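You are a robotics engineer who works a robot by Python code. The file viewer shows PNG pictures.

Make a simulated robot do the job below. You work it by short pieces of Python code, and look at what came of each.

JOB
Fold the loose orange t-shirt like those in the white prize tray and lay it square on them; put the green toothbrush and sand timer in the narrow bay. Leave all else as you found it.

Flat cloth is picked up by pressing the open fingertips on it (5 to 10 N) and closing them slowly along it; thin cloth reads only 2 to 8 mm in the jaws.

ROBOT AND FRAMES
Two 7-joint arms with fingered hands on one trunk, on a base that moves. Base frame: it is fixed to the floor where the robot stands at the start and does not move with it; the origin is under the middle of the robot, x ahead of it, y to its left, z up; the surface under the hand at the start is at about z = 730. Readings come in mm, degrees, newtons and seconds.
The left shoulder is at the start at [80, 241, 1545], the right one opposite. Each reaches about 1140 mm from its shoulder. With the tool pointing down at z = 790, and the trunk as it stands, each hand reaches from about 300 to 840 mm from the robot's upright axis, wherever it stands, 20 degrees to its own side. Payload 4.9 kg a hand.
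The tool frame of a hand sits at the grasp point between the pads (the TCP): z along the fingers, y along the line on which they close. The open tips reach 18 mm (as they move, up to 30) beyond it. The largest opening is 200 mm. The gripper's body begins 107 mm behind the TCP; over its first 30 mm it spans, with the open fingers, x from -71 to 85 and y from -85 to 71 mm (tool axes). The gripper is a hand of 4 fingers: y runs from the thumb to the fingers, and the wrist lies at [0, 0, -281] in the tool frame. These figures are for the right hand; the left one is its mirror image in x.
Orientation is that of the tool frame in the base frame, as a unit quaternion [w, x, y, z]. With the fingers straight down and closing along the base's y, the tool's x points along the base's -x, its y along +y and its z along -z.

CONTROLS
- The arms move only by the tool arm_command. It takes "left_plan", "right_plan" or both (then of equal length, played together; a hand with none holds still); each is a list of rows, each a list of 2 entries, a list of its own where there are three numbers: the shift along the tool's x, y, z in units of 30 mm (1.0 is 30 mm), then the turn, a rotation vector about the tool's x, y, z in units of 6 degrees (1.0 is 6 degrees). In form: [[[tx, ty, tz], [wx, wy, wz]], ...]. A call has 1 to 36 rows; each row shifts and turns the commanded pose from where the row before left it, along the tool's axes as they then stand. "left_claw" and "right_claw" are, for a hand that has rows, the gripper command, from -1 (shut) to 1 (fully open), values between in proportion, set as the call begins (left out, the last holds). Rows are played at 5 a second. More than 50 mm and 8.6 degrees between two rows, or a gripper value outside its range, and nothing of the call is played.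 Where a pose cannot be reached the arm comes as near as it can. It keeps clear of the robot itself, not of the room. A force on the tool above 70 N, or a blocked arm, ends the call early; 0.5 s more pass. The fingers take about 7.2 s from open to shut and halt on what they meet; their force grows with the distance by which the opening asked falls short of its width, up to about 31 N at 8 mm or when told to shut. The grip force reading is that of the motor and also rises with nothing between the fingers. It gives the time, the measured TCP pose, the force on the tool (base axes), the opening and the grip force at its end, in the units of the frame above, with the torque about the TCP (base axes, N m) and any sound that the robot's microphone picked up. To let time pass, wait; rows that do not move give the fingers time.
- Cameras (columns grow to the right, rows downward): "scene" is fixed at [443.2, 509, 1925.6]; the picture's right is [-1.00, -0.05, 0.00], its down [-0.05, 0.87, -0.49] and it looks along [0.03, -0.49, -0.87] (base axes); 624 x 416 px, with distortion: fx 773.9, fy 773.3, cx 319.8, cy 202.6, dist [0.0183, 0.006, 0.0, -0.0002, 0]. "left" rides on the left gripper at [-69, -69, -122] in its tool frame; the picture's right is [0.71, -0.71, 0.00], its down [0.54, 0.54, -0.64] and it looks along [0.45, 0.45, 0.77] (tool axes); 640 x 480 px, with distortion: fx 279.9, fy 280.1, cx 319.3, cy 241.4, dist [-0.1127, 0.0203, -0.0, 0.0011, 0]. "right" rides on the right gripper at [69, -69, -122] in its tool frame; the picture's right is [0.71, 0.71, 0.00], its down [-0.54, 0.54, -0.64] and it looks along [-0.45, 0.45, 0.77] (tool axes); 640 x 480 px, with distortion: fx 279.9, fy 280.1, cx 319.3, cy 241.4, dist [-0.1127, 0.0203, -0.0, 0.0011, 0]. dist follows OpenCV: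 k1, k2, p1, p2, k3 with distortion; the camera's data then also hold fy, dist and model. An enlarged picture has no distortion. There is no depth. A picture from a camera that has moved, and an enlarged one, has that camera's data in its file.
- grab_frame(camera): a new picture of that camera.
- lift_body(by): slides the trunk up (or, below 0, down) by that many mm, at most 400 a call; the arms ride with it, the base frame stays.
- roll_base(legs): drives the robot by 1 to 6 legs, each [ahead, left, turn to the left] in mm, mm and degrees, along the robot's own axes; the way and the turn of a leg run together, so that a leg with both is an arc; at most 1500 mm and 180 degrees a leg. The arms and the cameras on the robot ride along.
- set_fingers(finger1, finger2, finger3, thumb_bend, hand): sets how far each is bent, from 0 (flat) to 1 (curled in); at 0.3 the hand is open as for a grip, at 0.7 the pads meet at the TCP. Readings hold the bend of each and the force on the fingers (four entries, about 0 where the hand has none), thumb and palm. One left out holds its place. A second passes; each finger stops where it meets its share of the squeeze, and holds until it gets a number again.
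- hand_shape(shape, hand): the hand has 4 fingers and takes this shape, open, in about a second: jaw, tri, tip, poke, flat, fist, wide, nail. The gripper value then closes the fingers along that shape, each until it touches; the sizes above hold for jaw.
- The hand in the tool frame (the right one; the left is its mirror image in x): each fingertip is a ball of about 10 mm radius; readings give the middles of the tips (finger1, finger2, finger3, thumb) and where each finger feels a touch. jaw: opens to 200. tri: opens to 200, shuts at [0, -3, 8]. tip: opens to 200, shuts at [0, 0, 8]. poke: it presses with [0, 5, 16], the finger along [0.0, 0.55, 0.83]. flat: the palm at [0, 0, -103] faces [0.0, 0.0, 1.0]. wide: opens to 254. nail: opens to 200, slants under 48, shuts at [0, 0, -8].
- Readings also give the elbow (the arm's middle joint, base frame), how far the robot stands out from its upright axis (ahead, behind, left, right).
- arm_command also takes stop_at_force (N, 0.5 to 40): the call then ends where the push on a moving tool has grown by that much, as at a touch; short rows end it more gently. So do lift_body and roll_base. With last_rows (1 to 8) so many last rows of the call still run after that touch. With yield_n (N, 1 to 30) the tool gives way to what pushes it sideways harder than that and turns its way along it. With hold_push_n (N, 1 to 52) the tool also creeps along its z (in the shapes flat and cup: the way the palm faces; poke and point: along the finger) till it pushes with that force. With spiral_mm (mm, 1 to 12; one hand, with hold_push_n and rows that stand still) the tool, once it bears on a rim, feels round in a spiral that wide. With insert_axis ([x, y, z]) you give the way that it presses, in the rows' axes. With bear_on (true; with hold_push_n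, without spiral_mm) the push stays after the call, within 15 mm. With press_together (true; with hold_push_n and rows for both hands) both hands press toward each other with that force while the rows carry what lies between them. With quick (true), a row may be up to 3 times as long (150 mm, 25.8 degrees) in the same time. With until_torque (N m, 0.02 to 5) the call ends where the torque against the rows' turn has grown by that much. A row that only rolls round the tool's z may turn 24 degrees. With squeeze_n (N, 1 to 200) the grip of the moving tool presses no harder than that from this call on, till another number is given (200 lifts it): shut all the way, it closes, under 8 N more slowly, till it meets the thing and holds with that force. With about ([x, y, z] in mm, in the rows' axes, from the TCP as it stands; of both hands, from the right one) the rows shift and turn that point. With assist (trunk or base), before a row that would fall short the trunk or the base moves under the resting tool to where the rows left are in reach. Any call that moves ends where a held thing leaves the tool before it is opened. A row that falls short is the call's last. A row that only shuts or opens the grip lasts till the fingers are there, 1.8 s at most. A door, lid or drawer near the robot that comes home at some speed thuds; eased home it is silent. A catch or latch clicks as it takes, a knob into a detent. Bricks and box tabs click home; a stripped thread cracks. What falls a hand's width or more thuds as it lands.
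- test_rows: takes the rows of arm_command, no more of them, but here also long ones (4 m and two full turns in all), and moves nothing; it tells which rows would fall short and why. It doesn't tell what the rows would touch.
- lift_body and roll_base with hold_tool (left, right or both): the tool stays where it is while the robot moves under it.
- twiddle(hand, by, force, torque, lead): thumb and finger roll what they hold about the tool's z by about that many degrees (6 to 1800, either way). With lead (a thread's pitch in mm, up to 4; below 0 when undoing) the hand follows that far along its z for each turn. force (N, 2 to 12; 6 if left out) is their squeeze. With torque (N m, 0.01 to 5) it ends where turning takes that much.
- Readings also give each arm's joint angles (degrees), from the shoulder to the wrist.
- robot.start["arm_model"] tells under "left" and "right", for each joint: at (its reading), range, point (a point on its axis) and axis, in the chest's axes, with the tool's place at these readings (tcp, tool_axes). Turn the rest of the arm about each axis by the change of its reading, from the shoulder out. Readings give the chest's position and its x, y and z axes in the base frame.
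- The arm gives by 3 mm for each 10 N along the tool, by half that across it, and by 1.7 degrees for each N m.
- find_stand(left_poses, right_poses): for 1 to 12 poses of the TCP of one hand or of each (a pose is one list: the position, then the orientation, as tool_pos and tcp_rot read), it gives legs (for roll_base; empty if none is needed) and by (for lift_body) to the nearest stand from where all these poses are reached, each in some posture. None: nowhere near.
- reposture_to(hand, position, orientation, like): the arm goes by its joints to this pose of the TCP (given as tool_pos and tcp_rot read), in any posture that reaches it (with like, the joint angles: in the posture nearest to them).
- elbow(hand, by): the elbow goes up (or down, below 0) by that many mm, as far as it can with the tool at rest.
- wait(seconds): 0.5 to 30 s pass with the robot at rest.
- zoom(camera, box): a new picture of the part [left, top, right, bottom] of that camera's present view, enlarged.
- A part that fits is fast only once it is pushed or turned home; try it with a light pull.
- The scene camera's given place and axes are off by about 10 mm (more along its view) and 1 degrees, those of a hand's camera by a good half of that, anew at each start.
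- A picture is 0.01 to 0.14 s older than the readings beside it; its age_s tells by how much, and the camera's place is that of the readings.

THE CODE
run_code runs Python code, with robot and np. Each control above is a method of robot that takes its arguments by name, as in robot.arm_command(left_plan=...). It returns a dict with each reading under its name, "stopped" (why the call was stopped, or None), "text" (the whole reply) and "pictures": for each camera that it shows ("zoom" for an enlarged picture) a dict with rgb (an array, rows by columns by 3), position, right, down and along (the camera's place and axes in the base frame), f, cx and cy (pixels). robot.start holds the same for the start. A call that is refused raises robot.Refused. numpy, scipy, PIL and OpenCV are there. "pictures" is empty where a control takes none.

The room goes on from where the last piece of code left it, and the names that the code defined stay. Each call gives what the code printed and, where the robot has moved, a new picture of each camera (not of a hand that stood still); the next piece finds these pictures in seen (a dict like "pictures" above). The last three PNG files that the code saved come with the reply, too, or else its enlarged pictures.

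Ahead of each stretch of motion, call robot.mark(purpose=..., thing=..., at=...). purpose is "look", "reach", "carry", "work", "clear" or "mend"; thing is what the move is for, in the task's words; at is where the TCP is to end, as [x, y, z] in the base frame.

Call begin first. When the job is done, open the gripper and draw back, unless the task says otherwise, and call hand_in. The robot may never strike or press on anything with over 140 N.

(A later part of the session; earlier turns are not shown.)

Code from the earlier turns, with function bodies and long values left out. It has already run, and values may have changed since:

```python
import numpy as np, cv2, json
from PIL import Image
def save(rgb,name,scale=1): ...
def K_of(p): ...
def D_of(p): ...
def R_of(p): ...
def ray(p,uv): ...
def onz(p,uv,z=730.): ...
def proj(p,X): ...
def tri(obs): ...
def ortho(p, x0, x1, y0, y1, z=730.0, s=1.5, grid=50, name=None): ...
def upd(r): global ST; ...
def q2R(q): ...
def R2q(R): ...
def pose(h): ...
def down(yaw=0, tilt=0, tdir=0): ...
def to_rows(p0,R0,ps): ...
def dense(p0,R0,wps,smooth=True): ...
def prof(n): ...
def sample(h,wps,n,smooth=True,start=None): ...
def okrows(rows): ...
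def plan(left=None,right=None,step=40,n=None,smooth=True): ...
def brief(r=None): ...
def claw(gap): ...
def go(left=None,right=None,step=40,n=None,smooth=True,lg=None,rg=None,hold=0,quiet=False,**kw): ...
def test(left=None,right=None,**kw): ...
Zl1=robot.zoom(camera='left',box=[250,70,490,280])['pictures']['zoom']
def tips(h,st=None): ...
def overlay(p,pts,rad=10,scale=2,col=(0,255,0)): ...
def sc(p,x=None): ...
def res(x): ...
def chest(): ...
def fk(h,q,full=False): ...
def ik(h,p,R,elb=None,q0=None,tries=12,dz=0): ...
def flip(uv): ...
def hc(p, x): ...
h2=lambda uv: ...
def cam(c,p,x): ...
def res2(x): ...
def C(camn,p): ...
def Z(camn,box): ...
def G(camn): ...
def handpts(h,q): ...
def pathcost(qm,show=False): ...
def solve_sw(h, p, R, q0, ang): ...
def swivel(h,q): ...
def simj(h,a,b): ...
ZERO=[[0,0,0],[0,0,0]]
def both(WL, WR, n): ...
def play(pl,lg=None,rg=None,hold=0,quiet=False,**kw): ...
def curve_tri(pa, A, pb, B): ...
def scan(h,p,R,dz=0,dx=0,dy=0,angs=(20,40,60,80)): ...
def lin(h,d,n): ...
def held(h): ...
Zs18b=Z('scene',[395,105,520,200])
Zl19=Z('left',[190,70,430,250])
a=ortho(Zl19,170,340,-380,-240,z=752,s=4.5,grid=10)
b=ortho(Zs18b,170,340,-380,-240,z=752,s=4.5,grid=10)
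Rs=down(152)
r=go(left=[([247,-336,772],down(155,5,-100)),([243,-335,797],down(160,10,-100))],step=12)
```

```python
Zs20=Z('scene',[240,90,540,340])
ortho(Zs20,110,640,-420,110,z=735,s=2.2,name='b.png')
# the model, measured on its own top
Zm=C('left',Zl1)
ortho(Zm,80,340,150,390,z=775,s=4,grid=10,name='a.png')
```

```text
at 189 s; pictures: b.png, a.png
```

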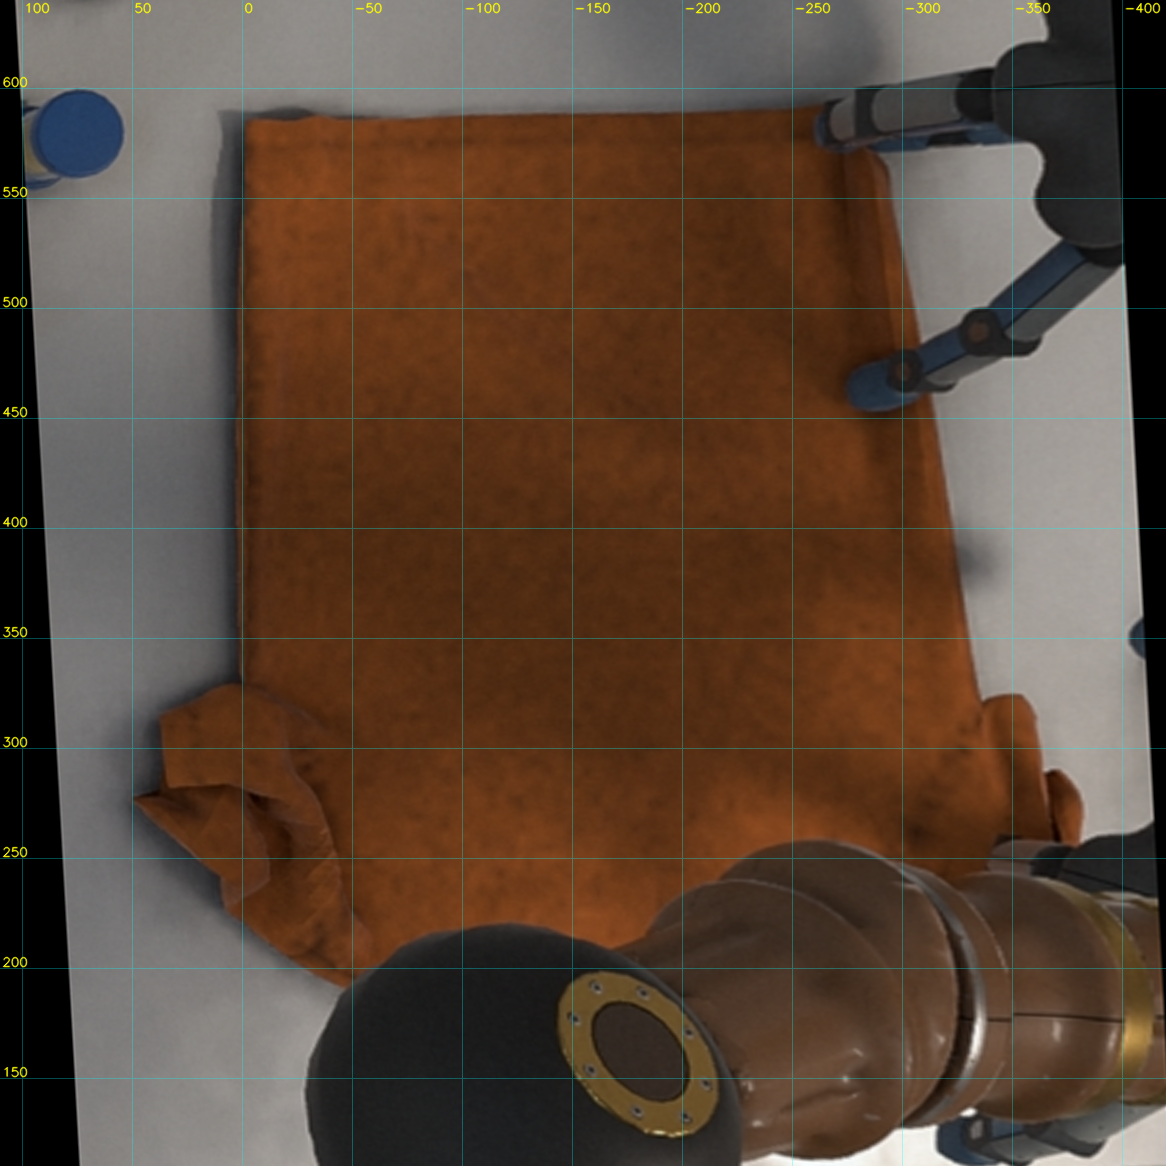

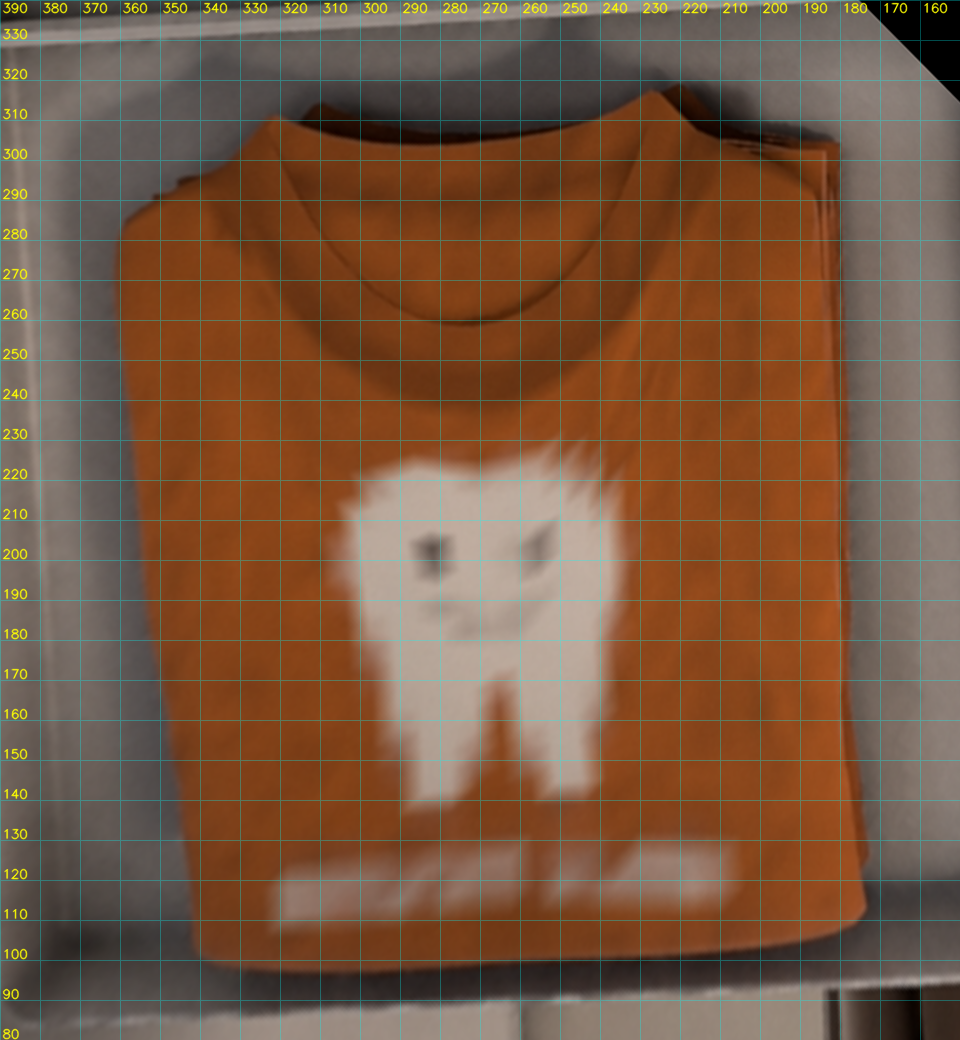

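```python
WL=[([245,-298,822],down(167,12,-95)),([247,-243,836],down(177,15,-90)),([247,-185,812],down(188,18,-82)),([247,-156,764],down(195,20,-75))]
WR=[([579,-266,776],down(0,4,90)),([579,-243,786],down(0,5,-90)),([579,-220,778],down(0,14,-90)),([579,-209,763],down(0,20,-90))]
pl,d=both(WL,WR,16);t=robot.test_rows(**pl)['text'];print(t,d.round())
if 'every row' in t:
    robot.mark(purpose='work',thing='loose orange t-shirt (fold the right side in)',at=[247,-156,764])
    r=play(pl,hold=2);print(held('left'),held('right'))
    Zs21=Z('scene',[240,90,540,340]);save(Zs21['rgb'],'a.png',2)
    ortho(Zs21,110,640,-420,110,z=737,s=2.2,name='b.png')
```

```text
every row is in reach
left fingertips at the last pose, as now bent (base frame): [[135.0, -189.0, 757.0], [249.0, -167.0, 754.0], [359.0, -128.0, 757.0], [245.0, -150.0, 749.0]]
right fingertips at the last pose, as now bent (base frame): [[464.0, -210.0, 758.0], [579.0, -201.0, 749.0], [694.0, -211.0, 758.0], [579.0, -218.0, 757.0]] [341. 340. 339. 338. 337. 336. 336. 336. 336. 336. 336. 336. 336. 336.
 336. 336.]
left p [ 246.6 -155.9  762.8] z [ 0.09 -0.33 -0.94] y [ 0.24 -0.91  0.35] F [0.9, 2.8, -0.2] gap 0.0 grip 14.1 J [49.4, 50.6, -125.2, 110.0, 38.2, -58.2, 4.6] elb [114.0, 322.0, 1143.0]
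right p [ 581.9 -206.5  762.2] z [ 0.   -0.34 -0.94] y [ 0.    0.94 -0.34] F [-1.0, 0.1, 2.5] gap 0.0 grip 13.7 J [-11.8, 60.6, -88.5, 17.9, 61.0, -74.0, -51.1] elb [247.0, -269.0, 1227.0]
t 193.0 stopped None chest [-199.5, -146.7, 1445.2]
  > left joints allow a turn about the tool's z of: [230.0, -210.0]
  > right joints allow a turn about the tool's z of: [230.0, -120.0]
(19.1, [0.0, 8.0, 12.0], [0.0, -11.0, 11.0], 14.1) (18.8, [-1.0, 12.0, 11.0], [0.0, -7.0, 10.0], 13.7)
at 193 s; pictures: scene, right, left, a.png, b.png
```

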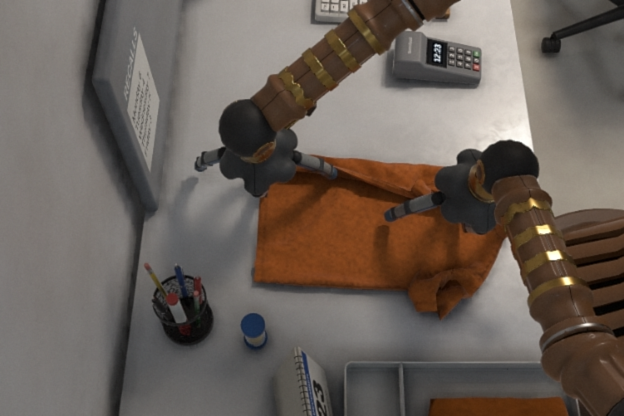

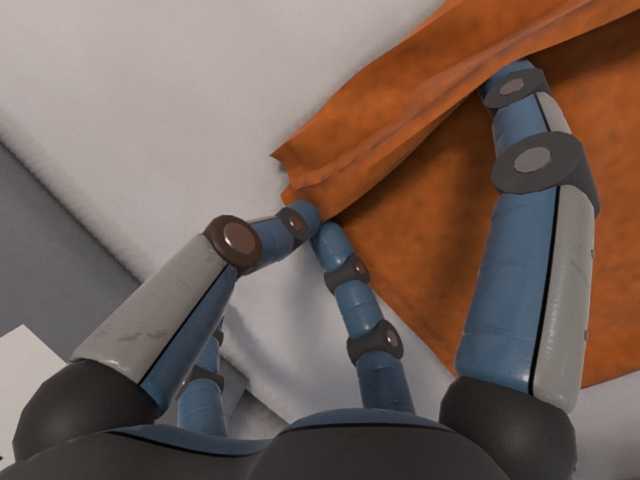

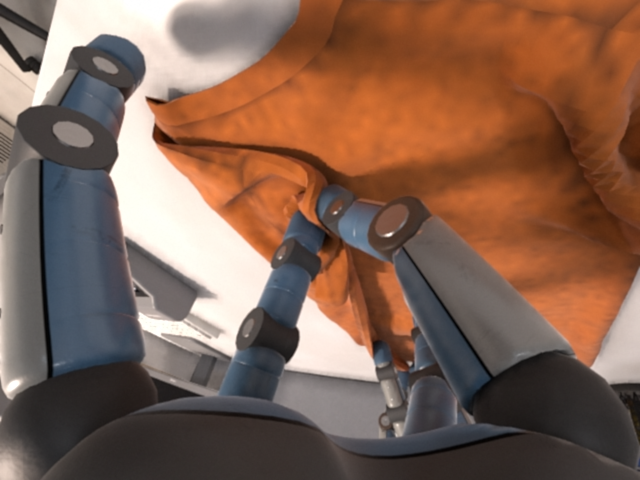

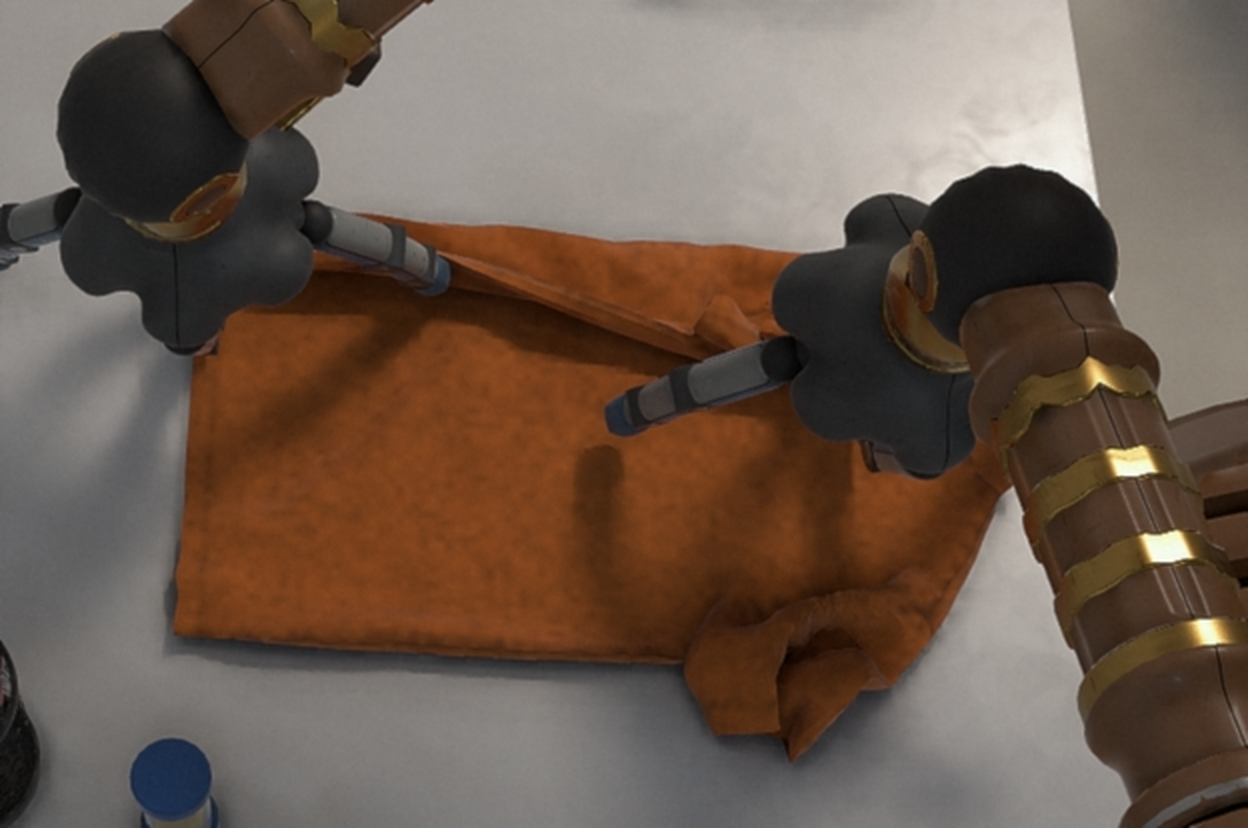

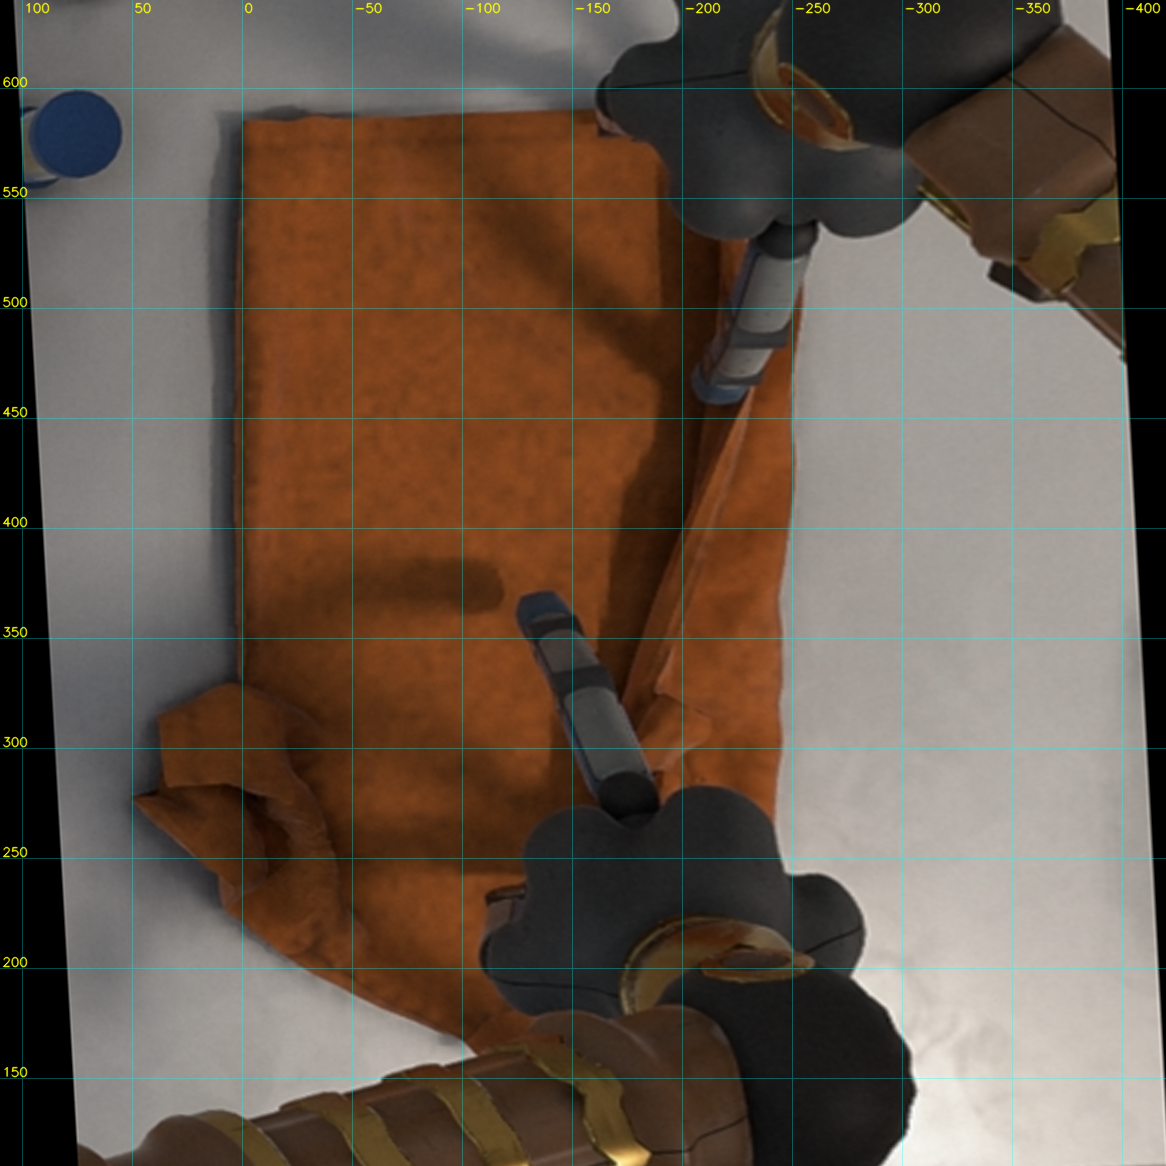

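```python
L21=C('left',seen['left']);R21=C('right',seen['right'])
Zl21=Z('left',[110,60,400,290]);save(Zl21['rgb'][::-1,::-1],'a.png',2)
Zr21=Z('right',[250,0,600,262]);save(Zr21['rgb'][::-1,::-1],'c.png',2)
a=ortho(Z('left',[80,0,480,400]),120,400,-290,-90,z=740,s=3.2,grid=20);b=ortho(Zr21,340,620,-290,-90,z=742,s=3.2,grid=20)
Image.fromarray(np.hstack([a,b])).save('b.png')
```

```text
at 193 s; pictures: a.png, c.png, b.png
```

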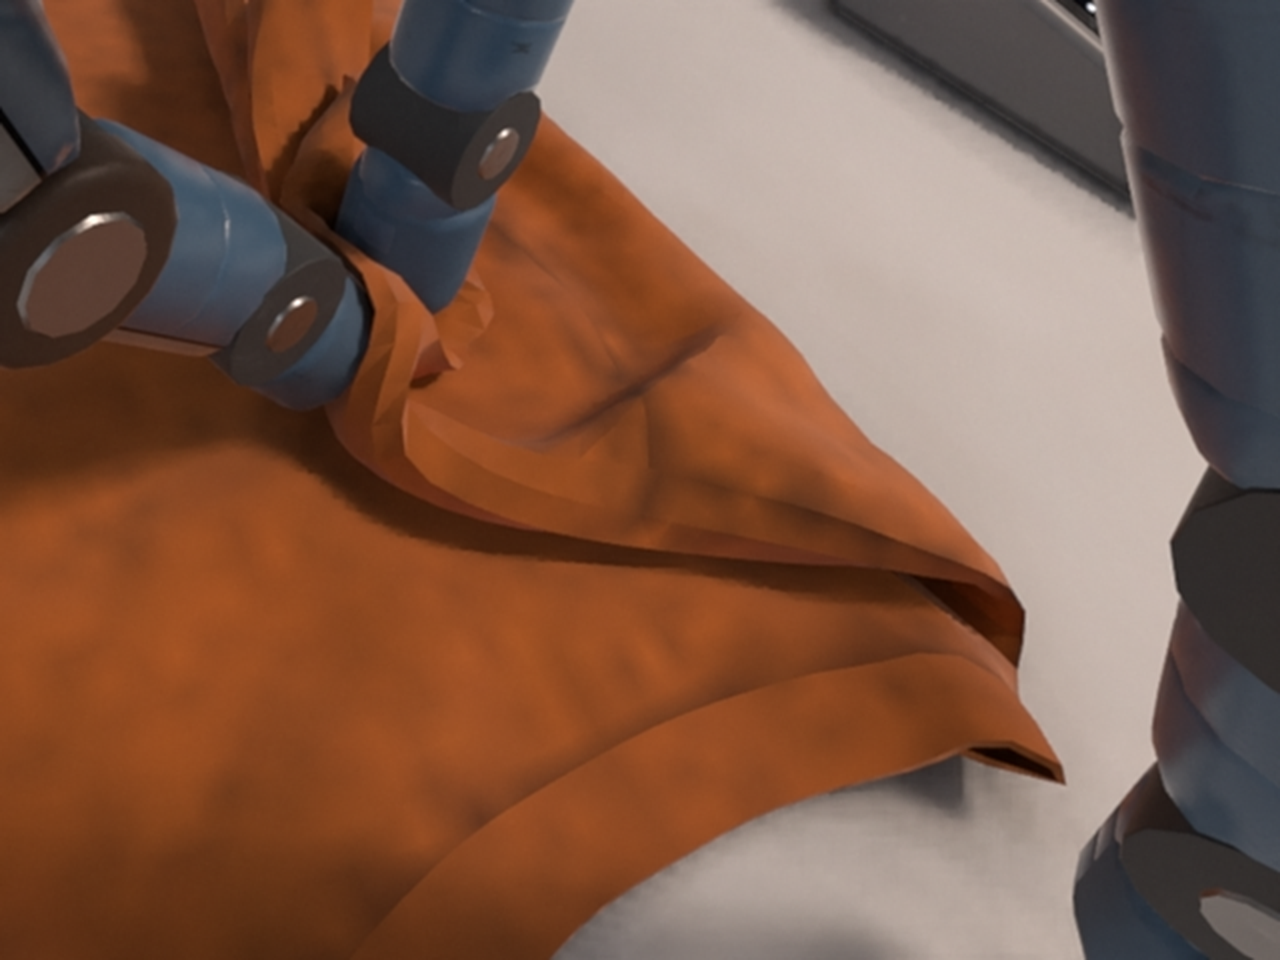

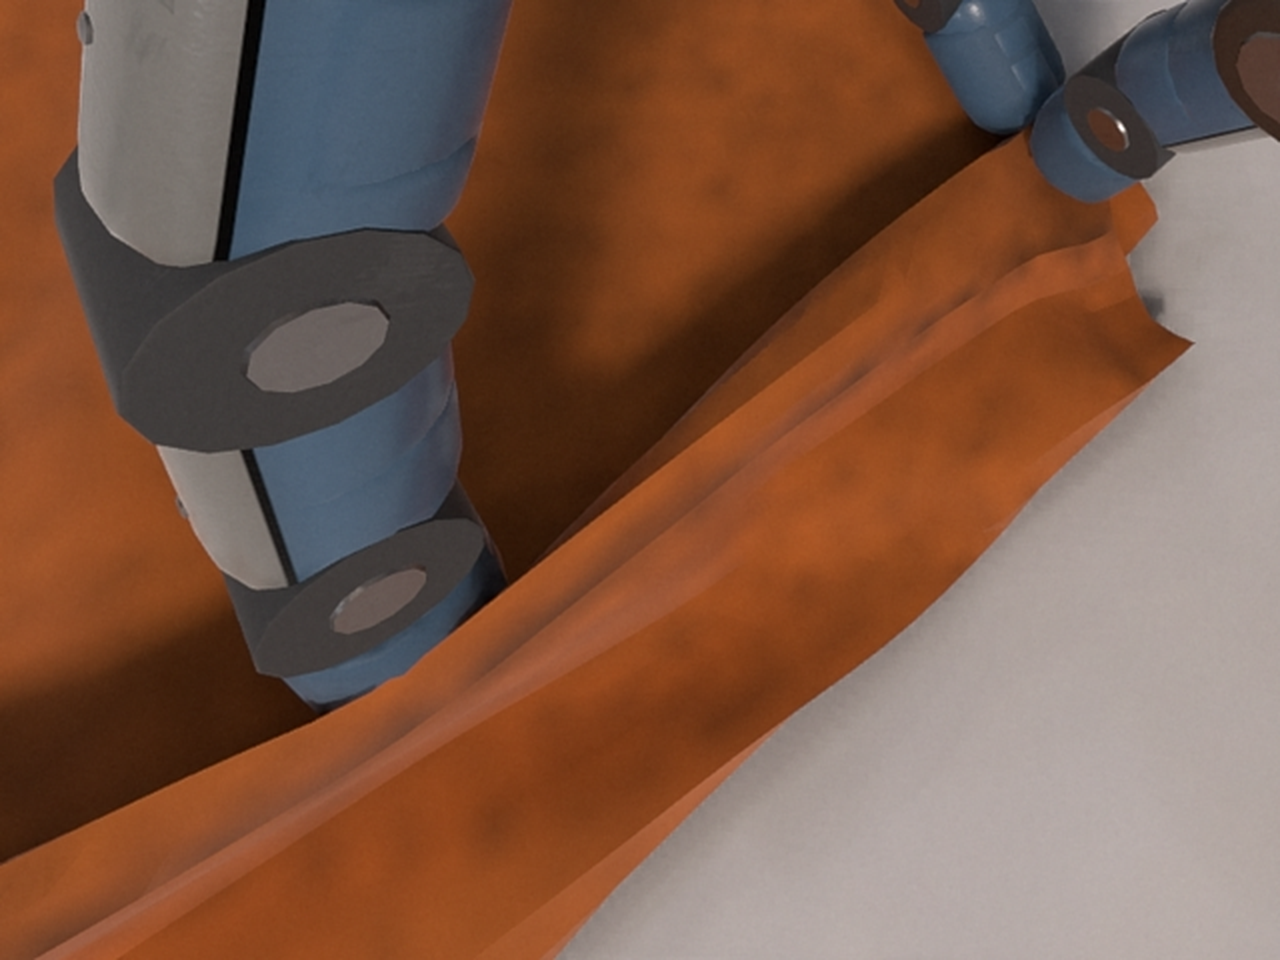

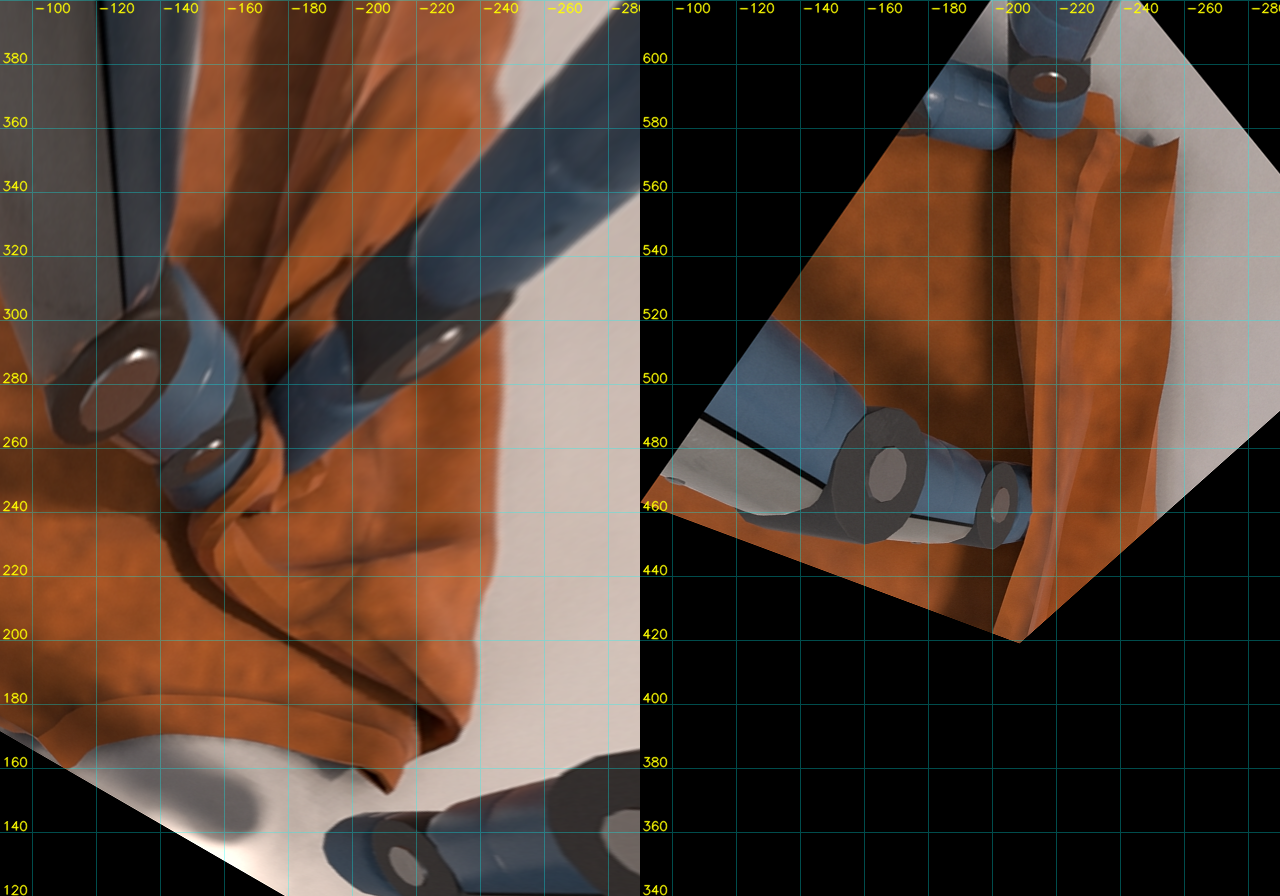

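```python
WL=[([246,-163,771],down(193,20,-77)),([245,-170,765],down(192,20,-78))]
WR=[([579,-196,765],down(0,16,-90)),([579,-185,761],down(0,13,-90))]
pl,d=both(WL,WR,7);t=robot.test_rows(**pl)['text'];print(t)
if 'every row' in t:
    r=play(pl,hold=1)
    Zs22=Z('scene',[240,90,540,340]);save(Zs22['rgb'],'a.png',2)
    Zr22=Z('right',[250,0,600,262])
    a=ortho(Z('left',[80,0,480,400]),120,400,-290,-90,z=740,s=3.2,grid=20);b=ortho(Zr22,340,620,-290,-90,z=742,s=3.2,grid=20)
    Image.fromarray(np.hstack([a,b])).save('b.png')
```

```text
every row is in reach
left fingertips at the last pose, as now bent (base frame): [[132.0, -197.0, 759.0], [247.0, -182.0, 757.0], [359.0, -148.0, 759.0], [243.0, -164.0, 751.0]]
right fingertips at the last pose, as now bent (base frame): [[461.0, -188.0, 757.0], [576.0, -178.0, 749.0], [691.0, -188.0, 757.0], [576.0, -196.0, 754.0]]
left p [ 244.4 -171.   765.5] z [ 0.07 -0.33 -0.94] y [ 0.2  -0.92  0.34] F [0.1, -0.7, 1.3] gap 0.0 grip 14.3 J [46.8, 50.6, -124.0, 109.4, 39.4, -58.6, 2.9] elb [125.0, 311.0, 1144.0]
right p [ 575.9 -187.7  762.7] z [-0.01 -0.22 -0.97] y [-0.    0.97 -0.22] F [-0.2, -1.3, 1.1] gap 0.0 grip 14.0 J [-3.2, 59.7, -87.7, 31.9, 60.6, -74.3, -47.9] elb [258.0, -326.0, 1221.0]
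t 195.8 stopped None chest [-199.4, -147.5, 1445.2]
  > left joints allow a turn about the tool's z of: [230.0, -210.0]
  > right joints allow a turn about the tool's z of: [220.0, -120.0]
at 197 s; pictures: scene, right, left, a.png, b.png
```

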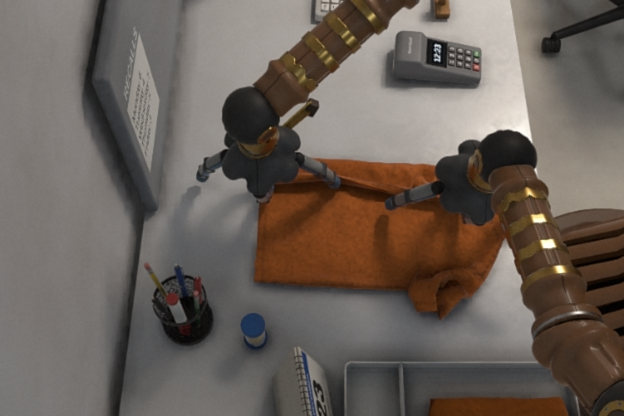

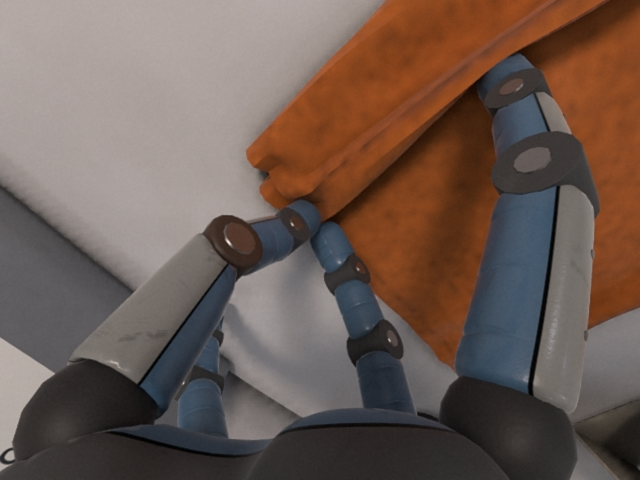

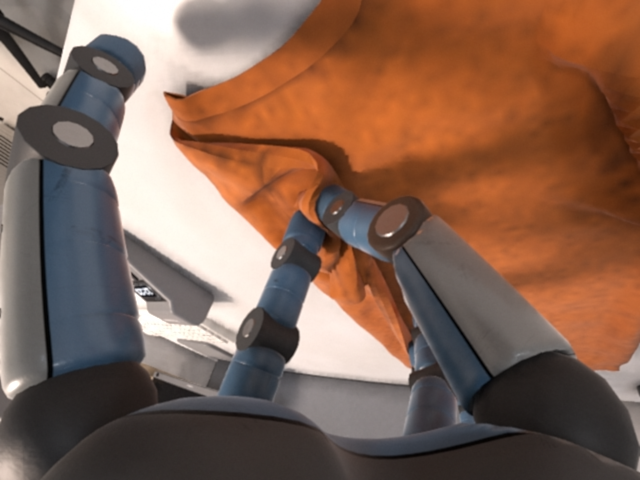

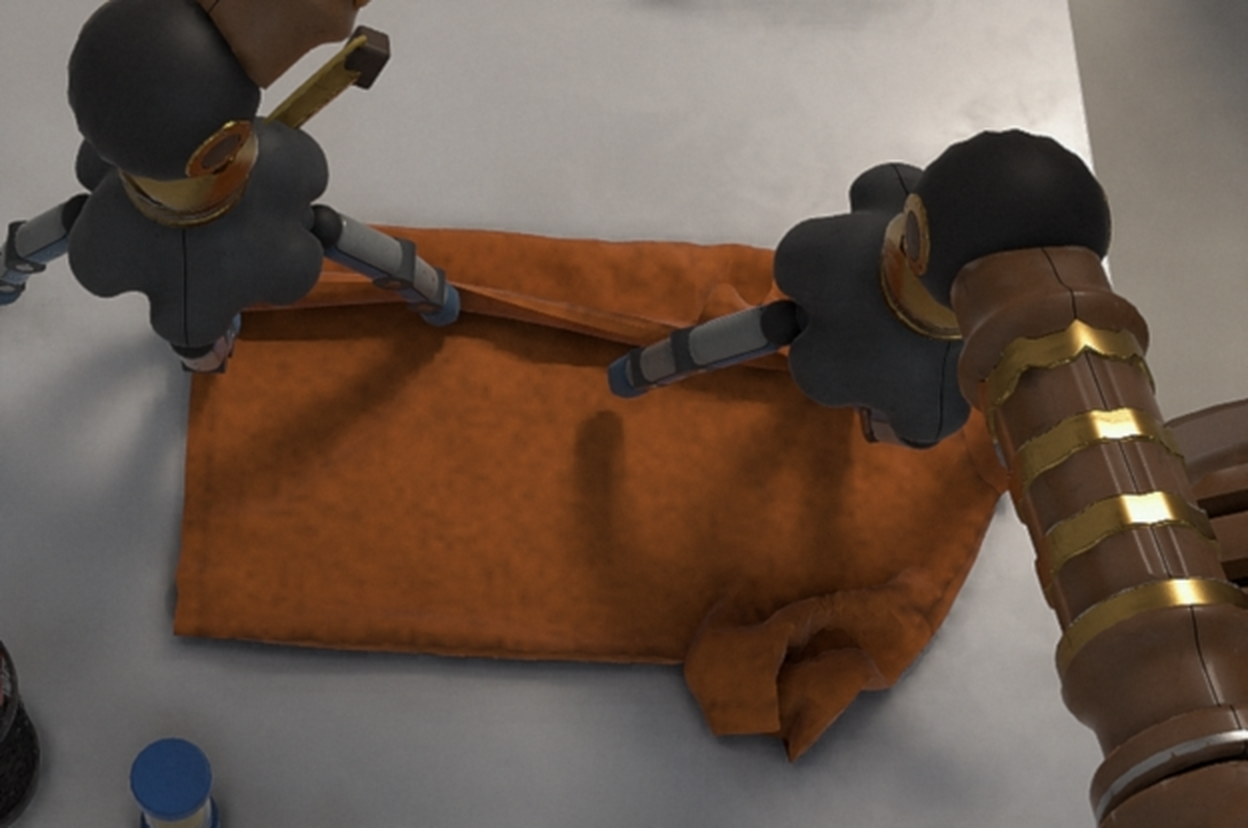

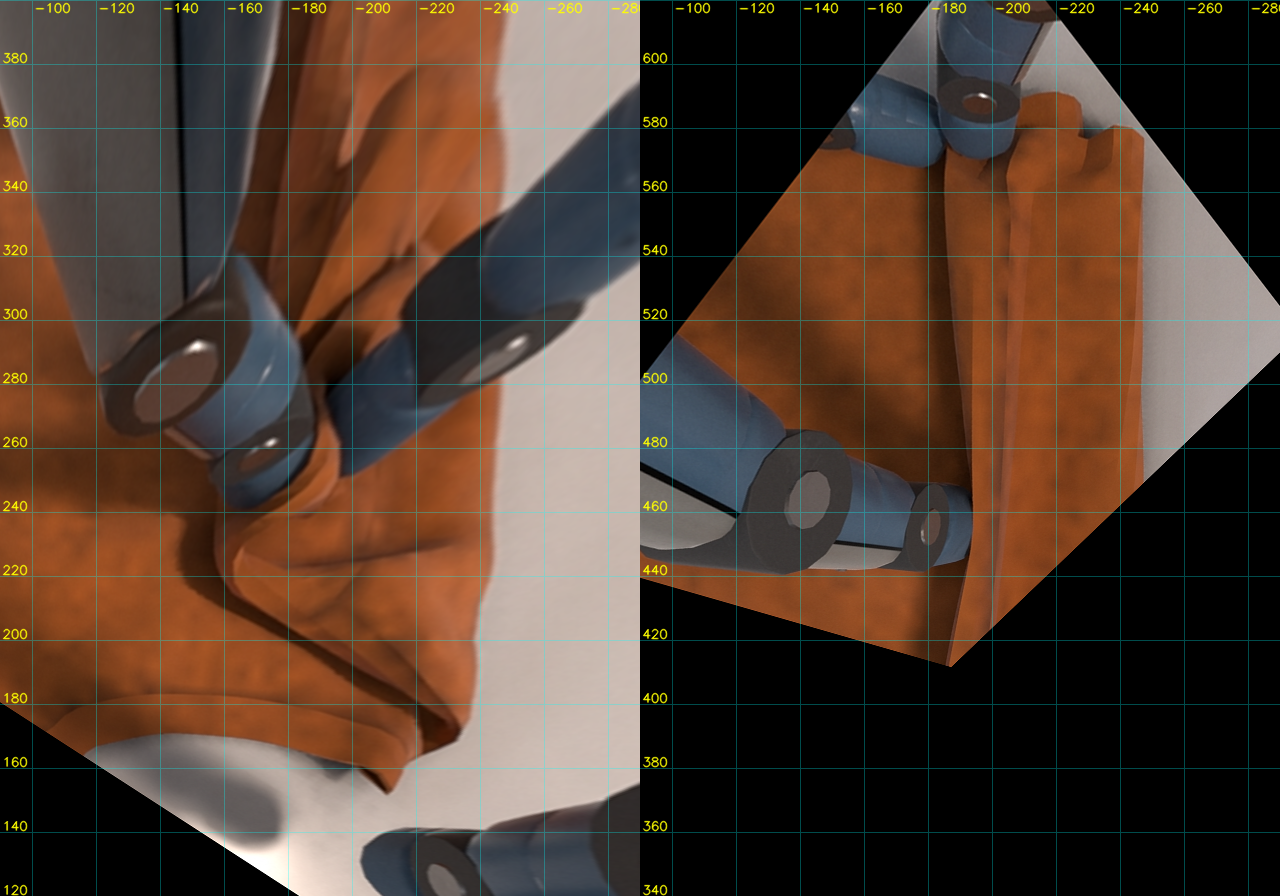

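```python
r=go(left=[([240,-195,800],down(188,18,-82)),([238,-222,822],down(184,16,-86)),([238,-195,803],down(188,18,-82)),([238,-171,765],down(192,20,-78))],step=18)
Zs23=Z('scene',[240,90,540,340]);save(Zs23['rgb'],'a.png',2)
a=ortho(Z('left',[80,0,480,400]),120,400,-290,-90,z=740,s=3.2,grid=20);b=ortho(Zs23,340,620,-290,-90,z=740,s=3.2,grid=20)
Image.fromarray(np.hstack([a,b])).save('b.png')
```

```text
left p [ 238.5 -170.5  764.6] z [ 0.07 -0.33 -0.94] y [ 0.19 -0.92  0.34] F [0.9, 0.5, -0.2] gap 0.0 grip 13.9 J [46.8, 50.7, -124.6, 109.9, 39.0, -59.0, 3.4] elb [125.0, 311.0, 1143.0]
right p [ 575.9 -187.3  762.7] z [-0.01 -0.22 -0.97] y [-0.    0.97 -0.22] F [-2.5, -0.8, 1.2] gap 0.0 grip 14.4 J [-3.1, 59.8, -87.7, 32.2, 60.6, -74.4, -47.9] elb [258.0, -327.0, 1221.0]
t 201.7 stopped None chest [-199.4, -147.0, 1444.3]
  > left joints allow a turn about the tool's z of: [230.0, -210.0]
at 202 s; pictures: scene, left, a.png, b.png
```

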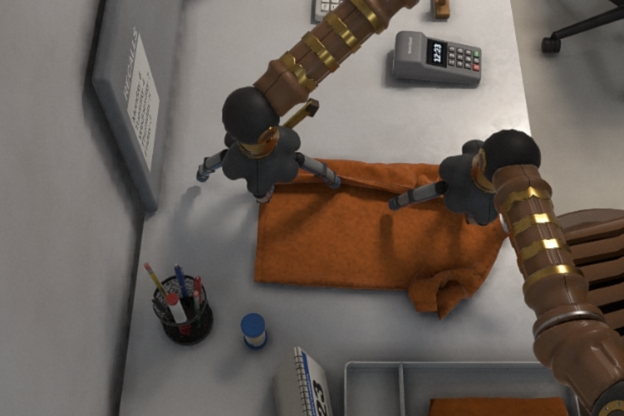

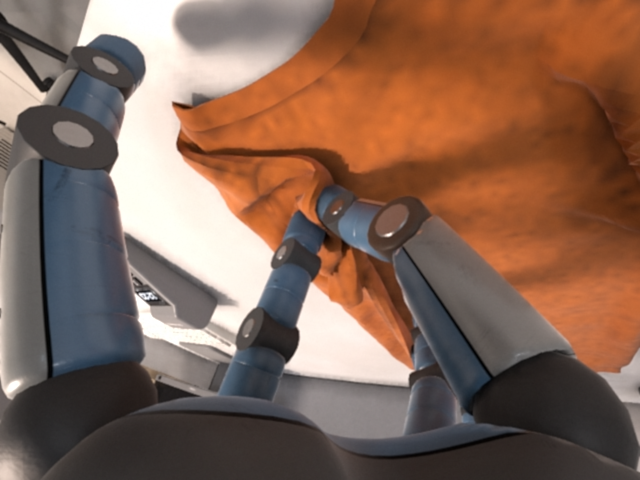

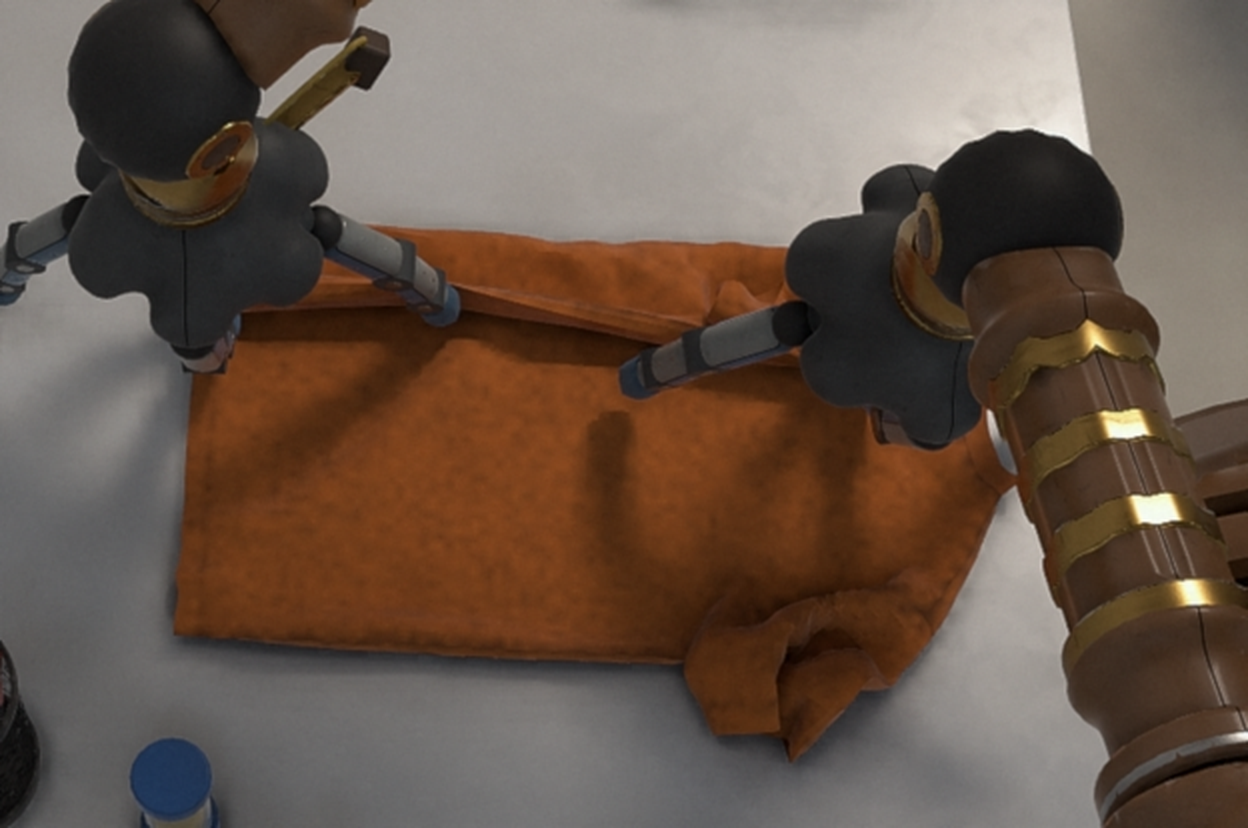

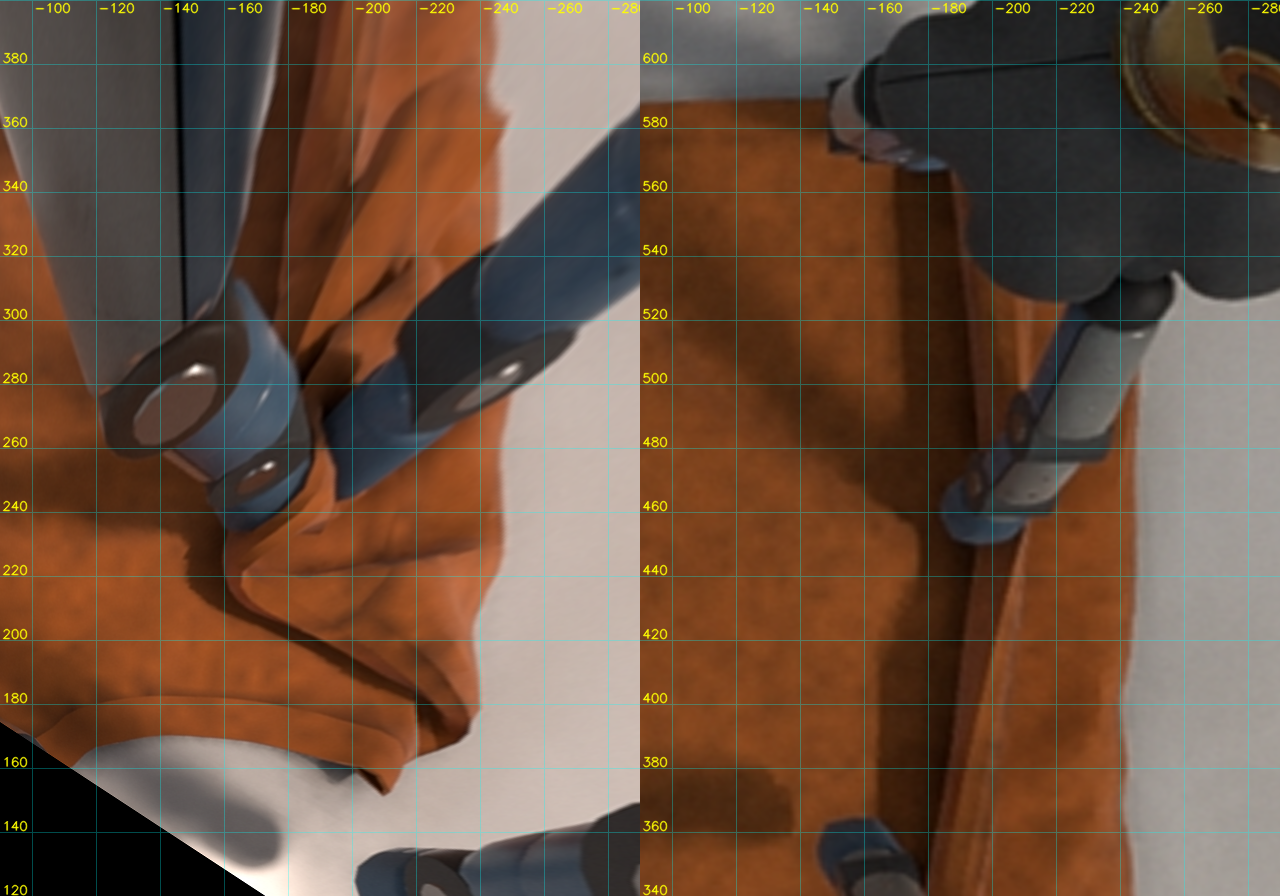

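```python
robot.mark(purpose='clear',thing='loose orange t-shirt (right side flap)',at=[250,-60,860])
r=upd(robot.arm_command(left_plan=lin('left',[-3,17,-1],7),right_plan=lin('right',[0,16,-2],7),left_claw=claw(34),right_claw=claw(34)))
WL=[([232,-122,766],down(192,18,-78)),([238,-95,800],down(188,15,-82)),([300,10,880],down(180,15,-90))]
WR=[([576,-140,762],down(0,10,-90)),([570,-125,805],down(0,4,-90)),([480,-230,880],down(0,12,90))]
pl,d=both(WL,WR,14);print(robot.test_rows(**pl)['text'],d.round())
r=play(pl)
Zs24=Z('scene',[240,90,540,340]);save(Zs24['rgb'],'a.png',2)
ortho(Zs24,110,640,-420,110,z=738,s=2.2,name='b.png')
```

```text
every row is in reach
left fingertips at the last pose, as now bent (base frame): [[160.0, 13.0, 887.0], [299.0, -17.0, 879.0], [444.0, 15.0, 893.0], [299.0, 35.0, 865.0]]
right fingertips at the last pose, as now bent (base frame): [[333.0, -233.0, 891.0], [479.0, -203.0, 877.0], [625.0, -234.0, 893.0], [479.0, -255.0, 866.0]] [342. 344. 344. 339. 333. 326. 317. 307. 298. 290. 286. 288. 295. 300.]
left p [298.8  10.5 879.5] z [-0.   -0.26 -0.96] y [ 0.   -0.96  0.26] F [0.4, -1.7, -0.8] gap 34.2 grip 0.0 J [57.2, 75.2, -122.3, 118.4, 65.9, -56.2, -22.0] elb [134.0, 433.0, 1310.0]
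right p [ 479.5 -231.4  879.8] z [ 0.    0.21 -0.98] y [0.   0.98 0.21] F [-1.5, -2.4, 0.8] gap 35.2 grip 0.1 J [38.9, 56.9, -92.5, 89.0, 64.1, -77.7, -39.1] elb [191.0, -591.0, 1199.0]
t 207.5 stopped None chest [-199.7, -147.4, 1445.1]
  > left joints allow a turn about the tool's z of: [170.0, -250.0]
  > right joints allow a turn about the tool's z of: [230.0, -140.0]
at 208 s; pictures: scene, right, left, a.png, b.png
```

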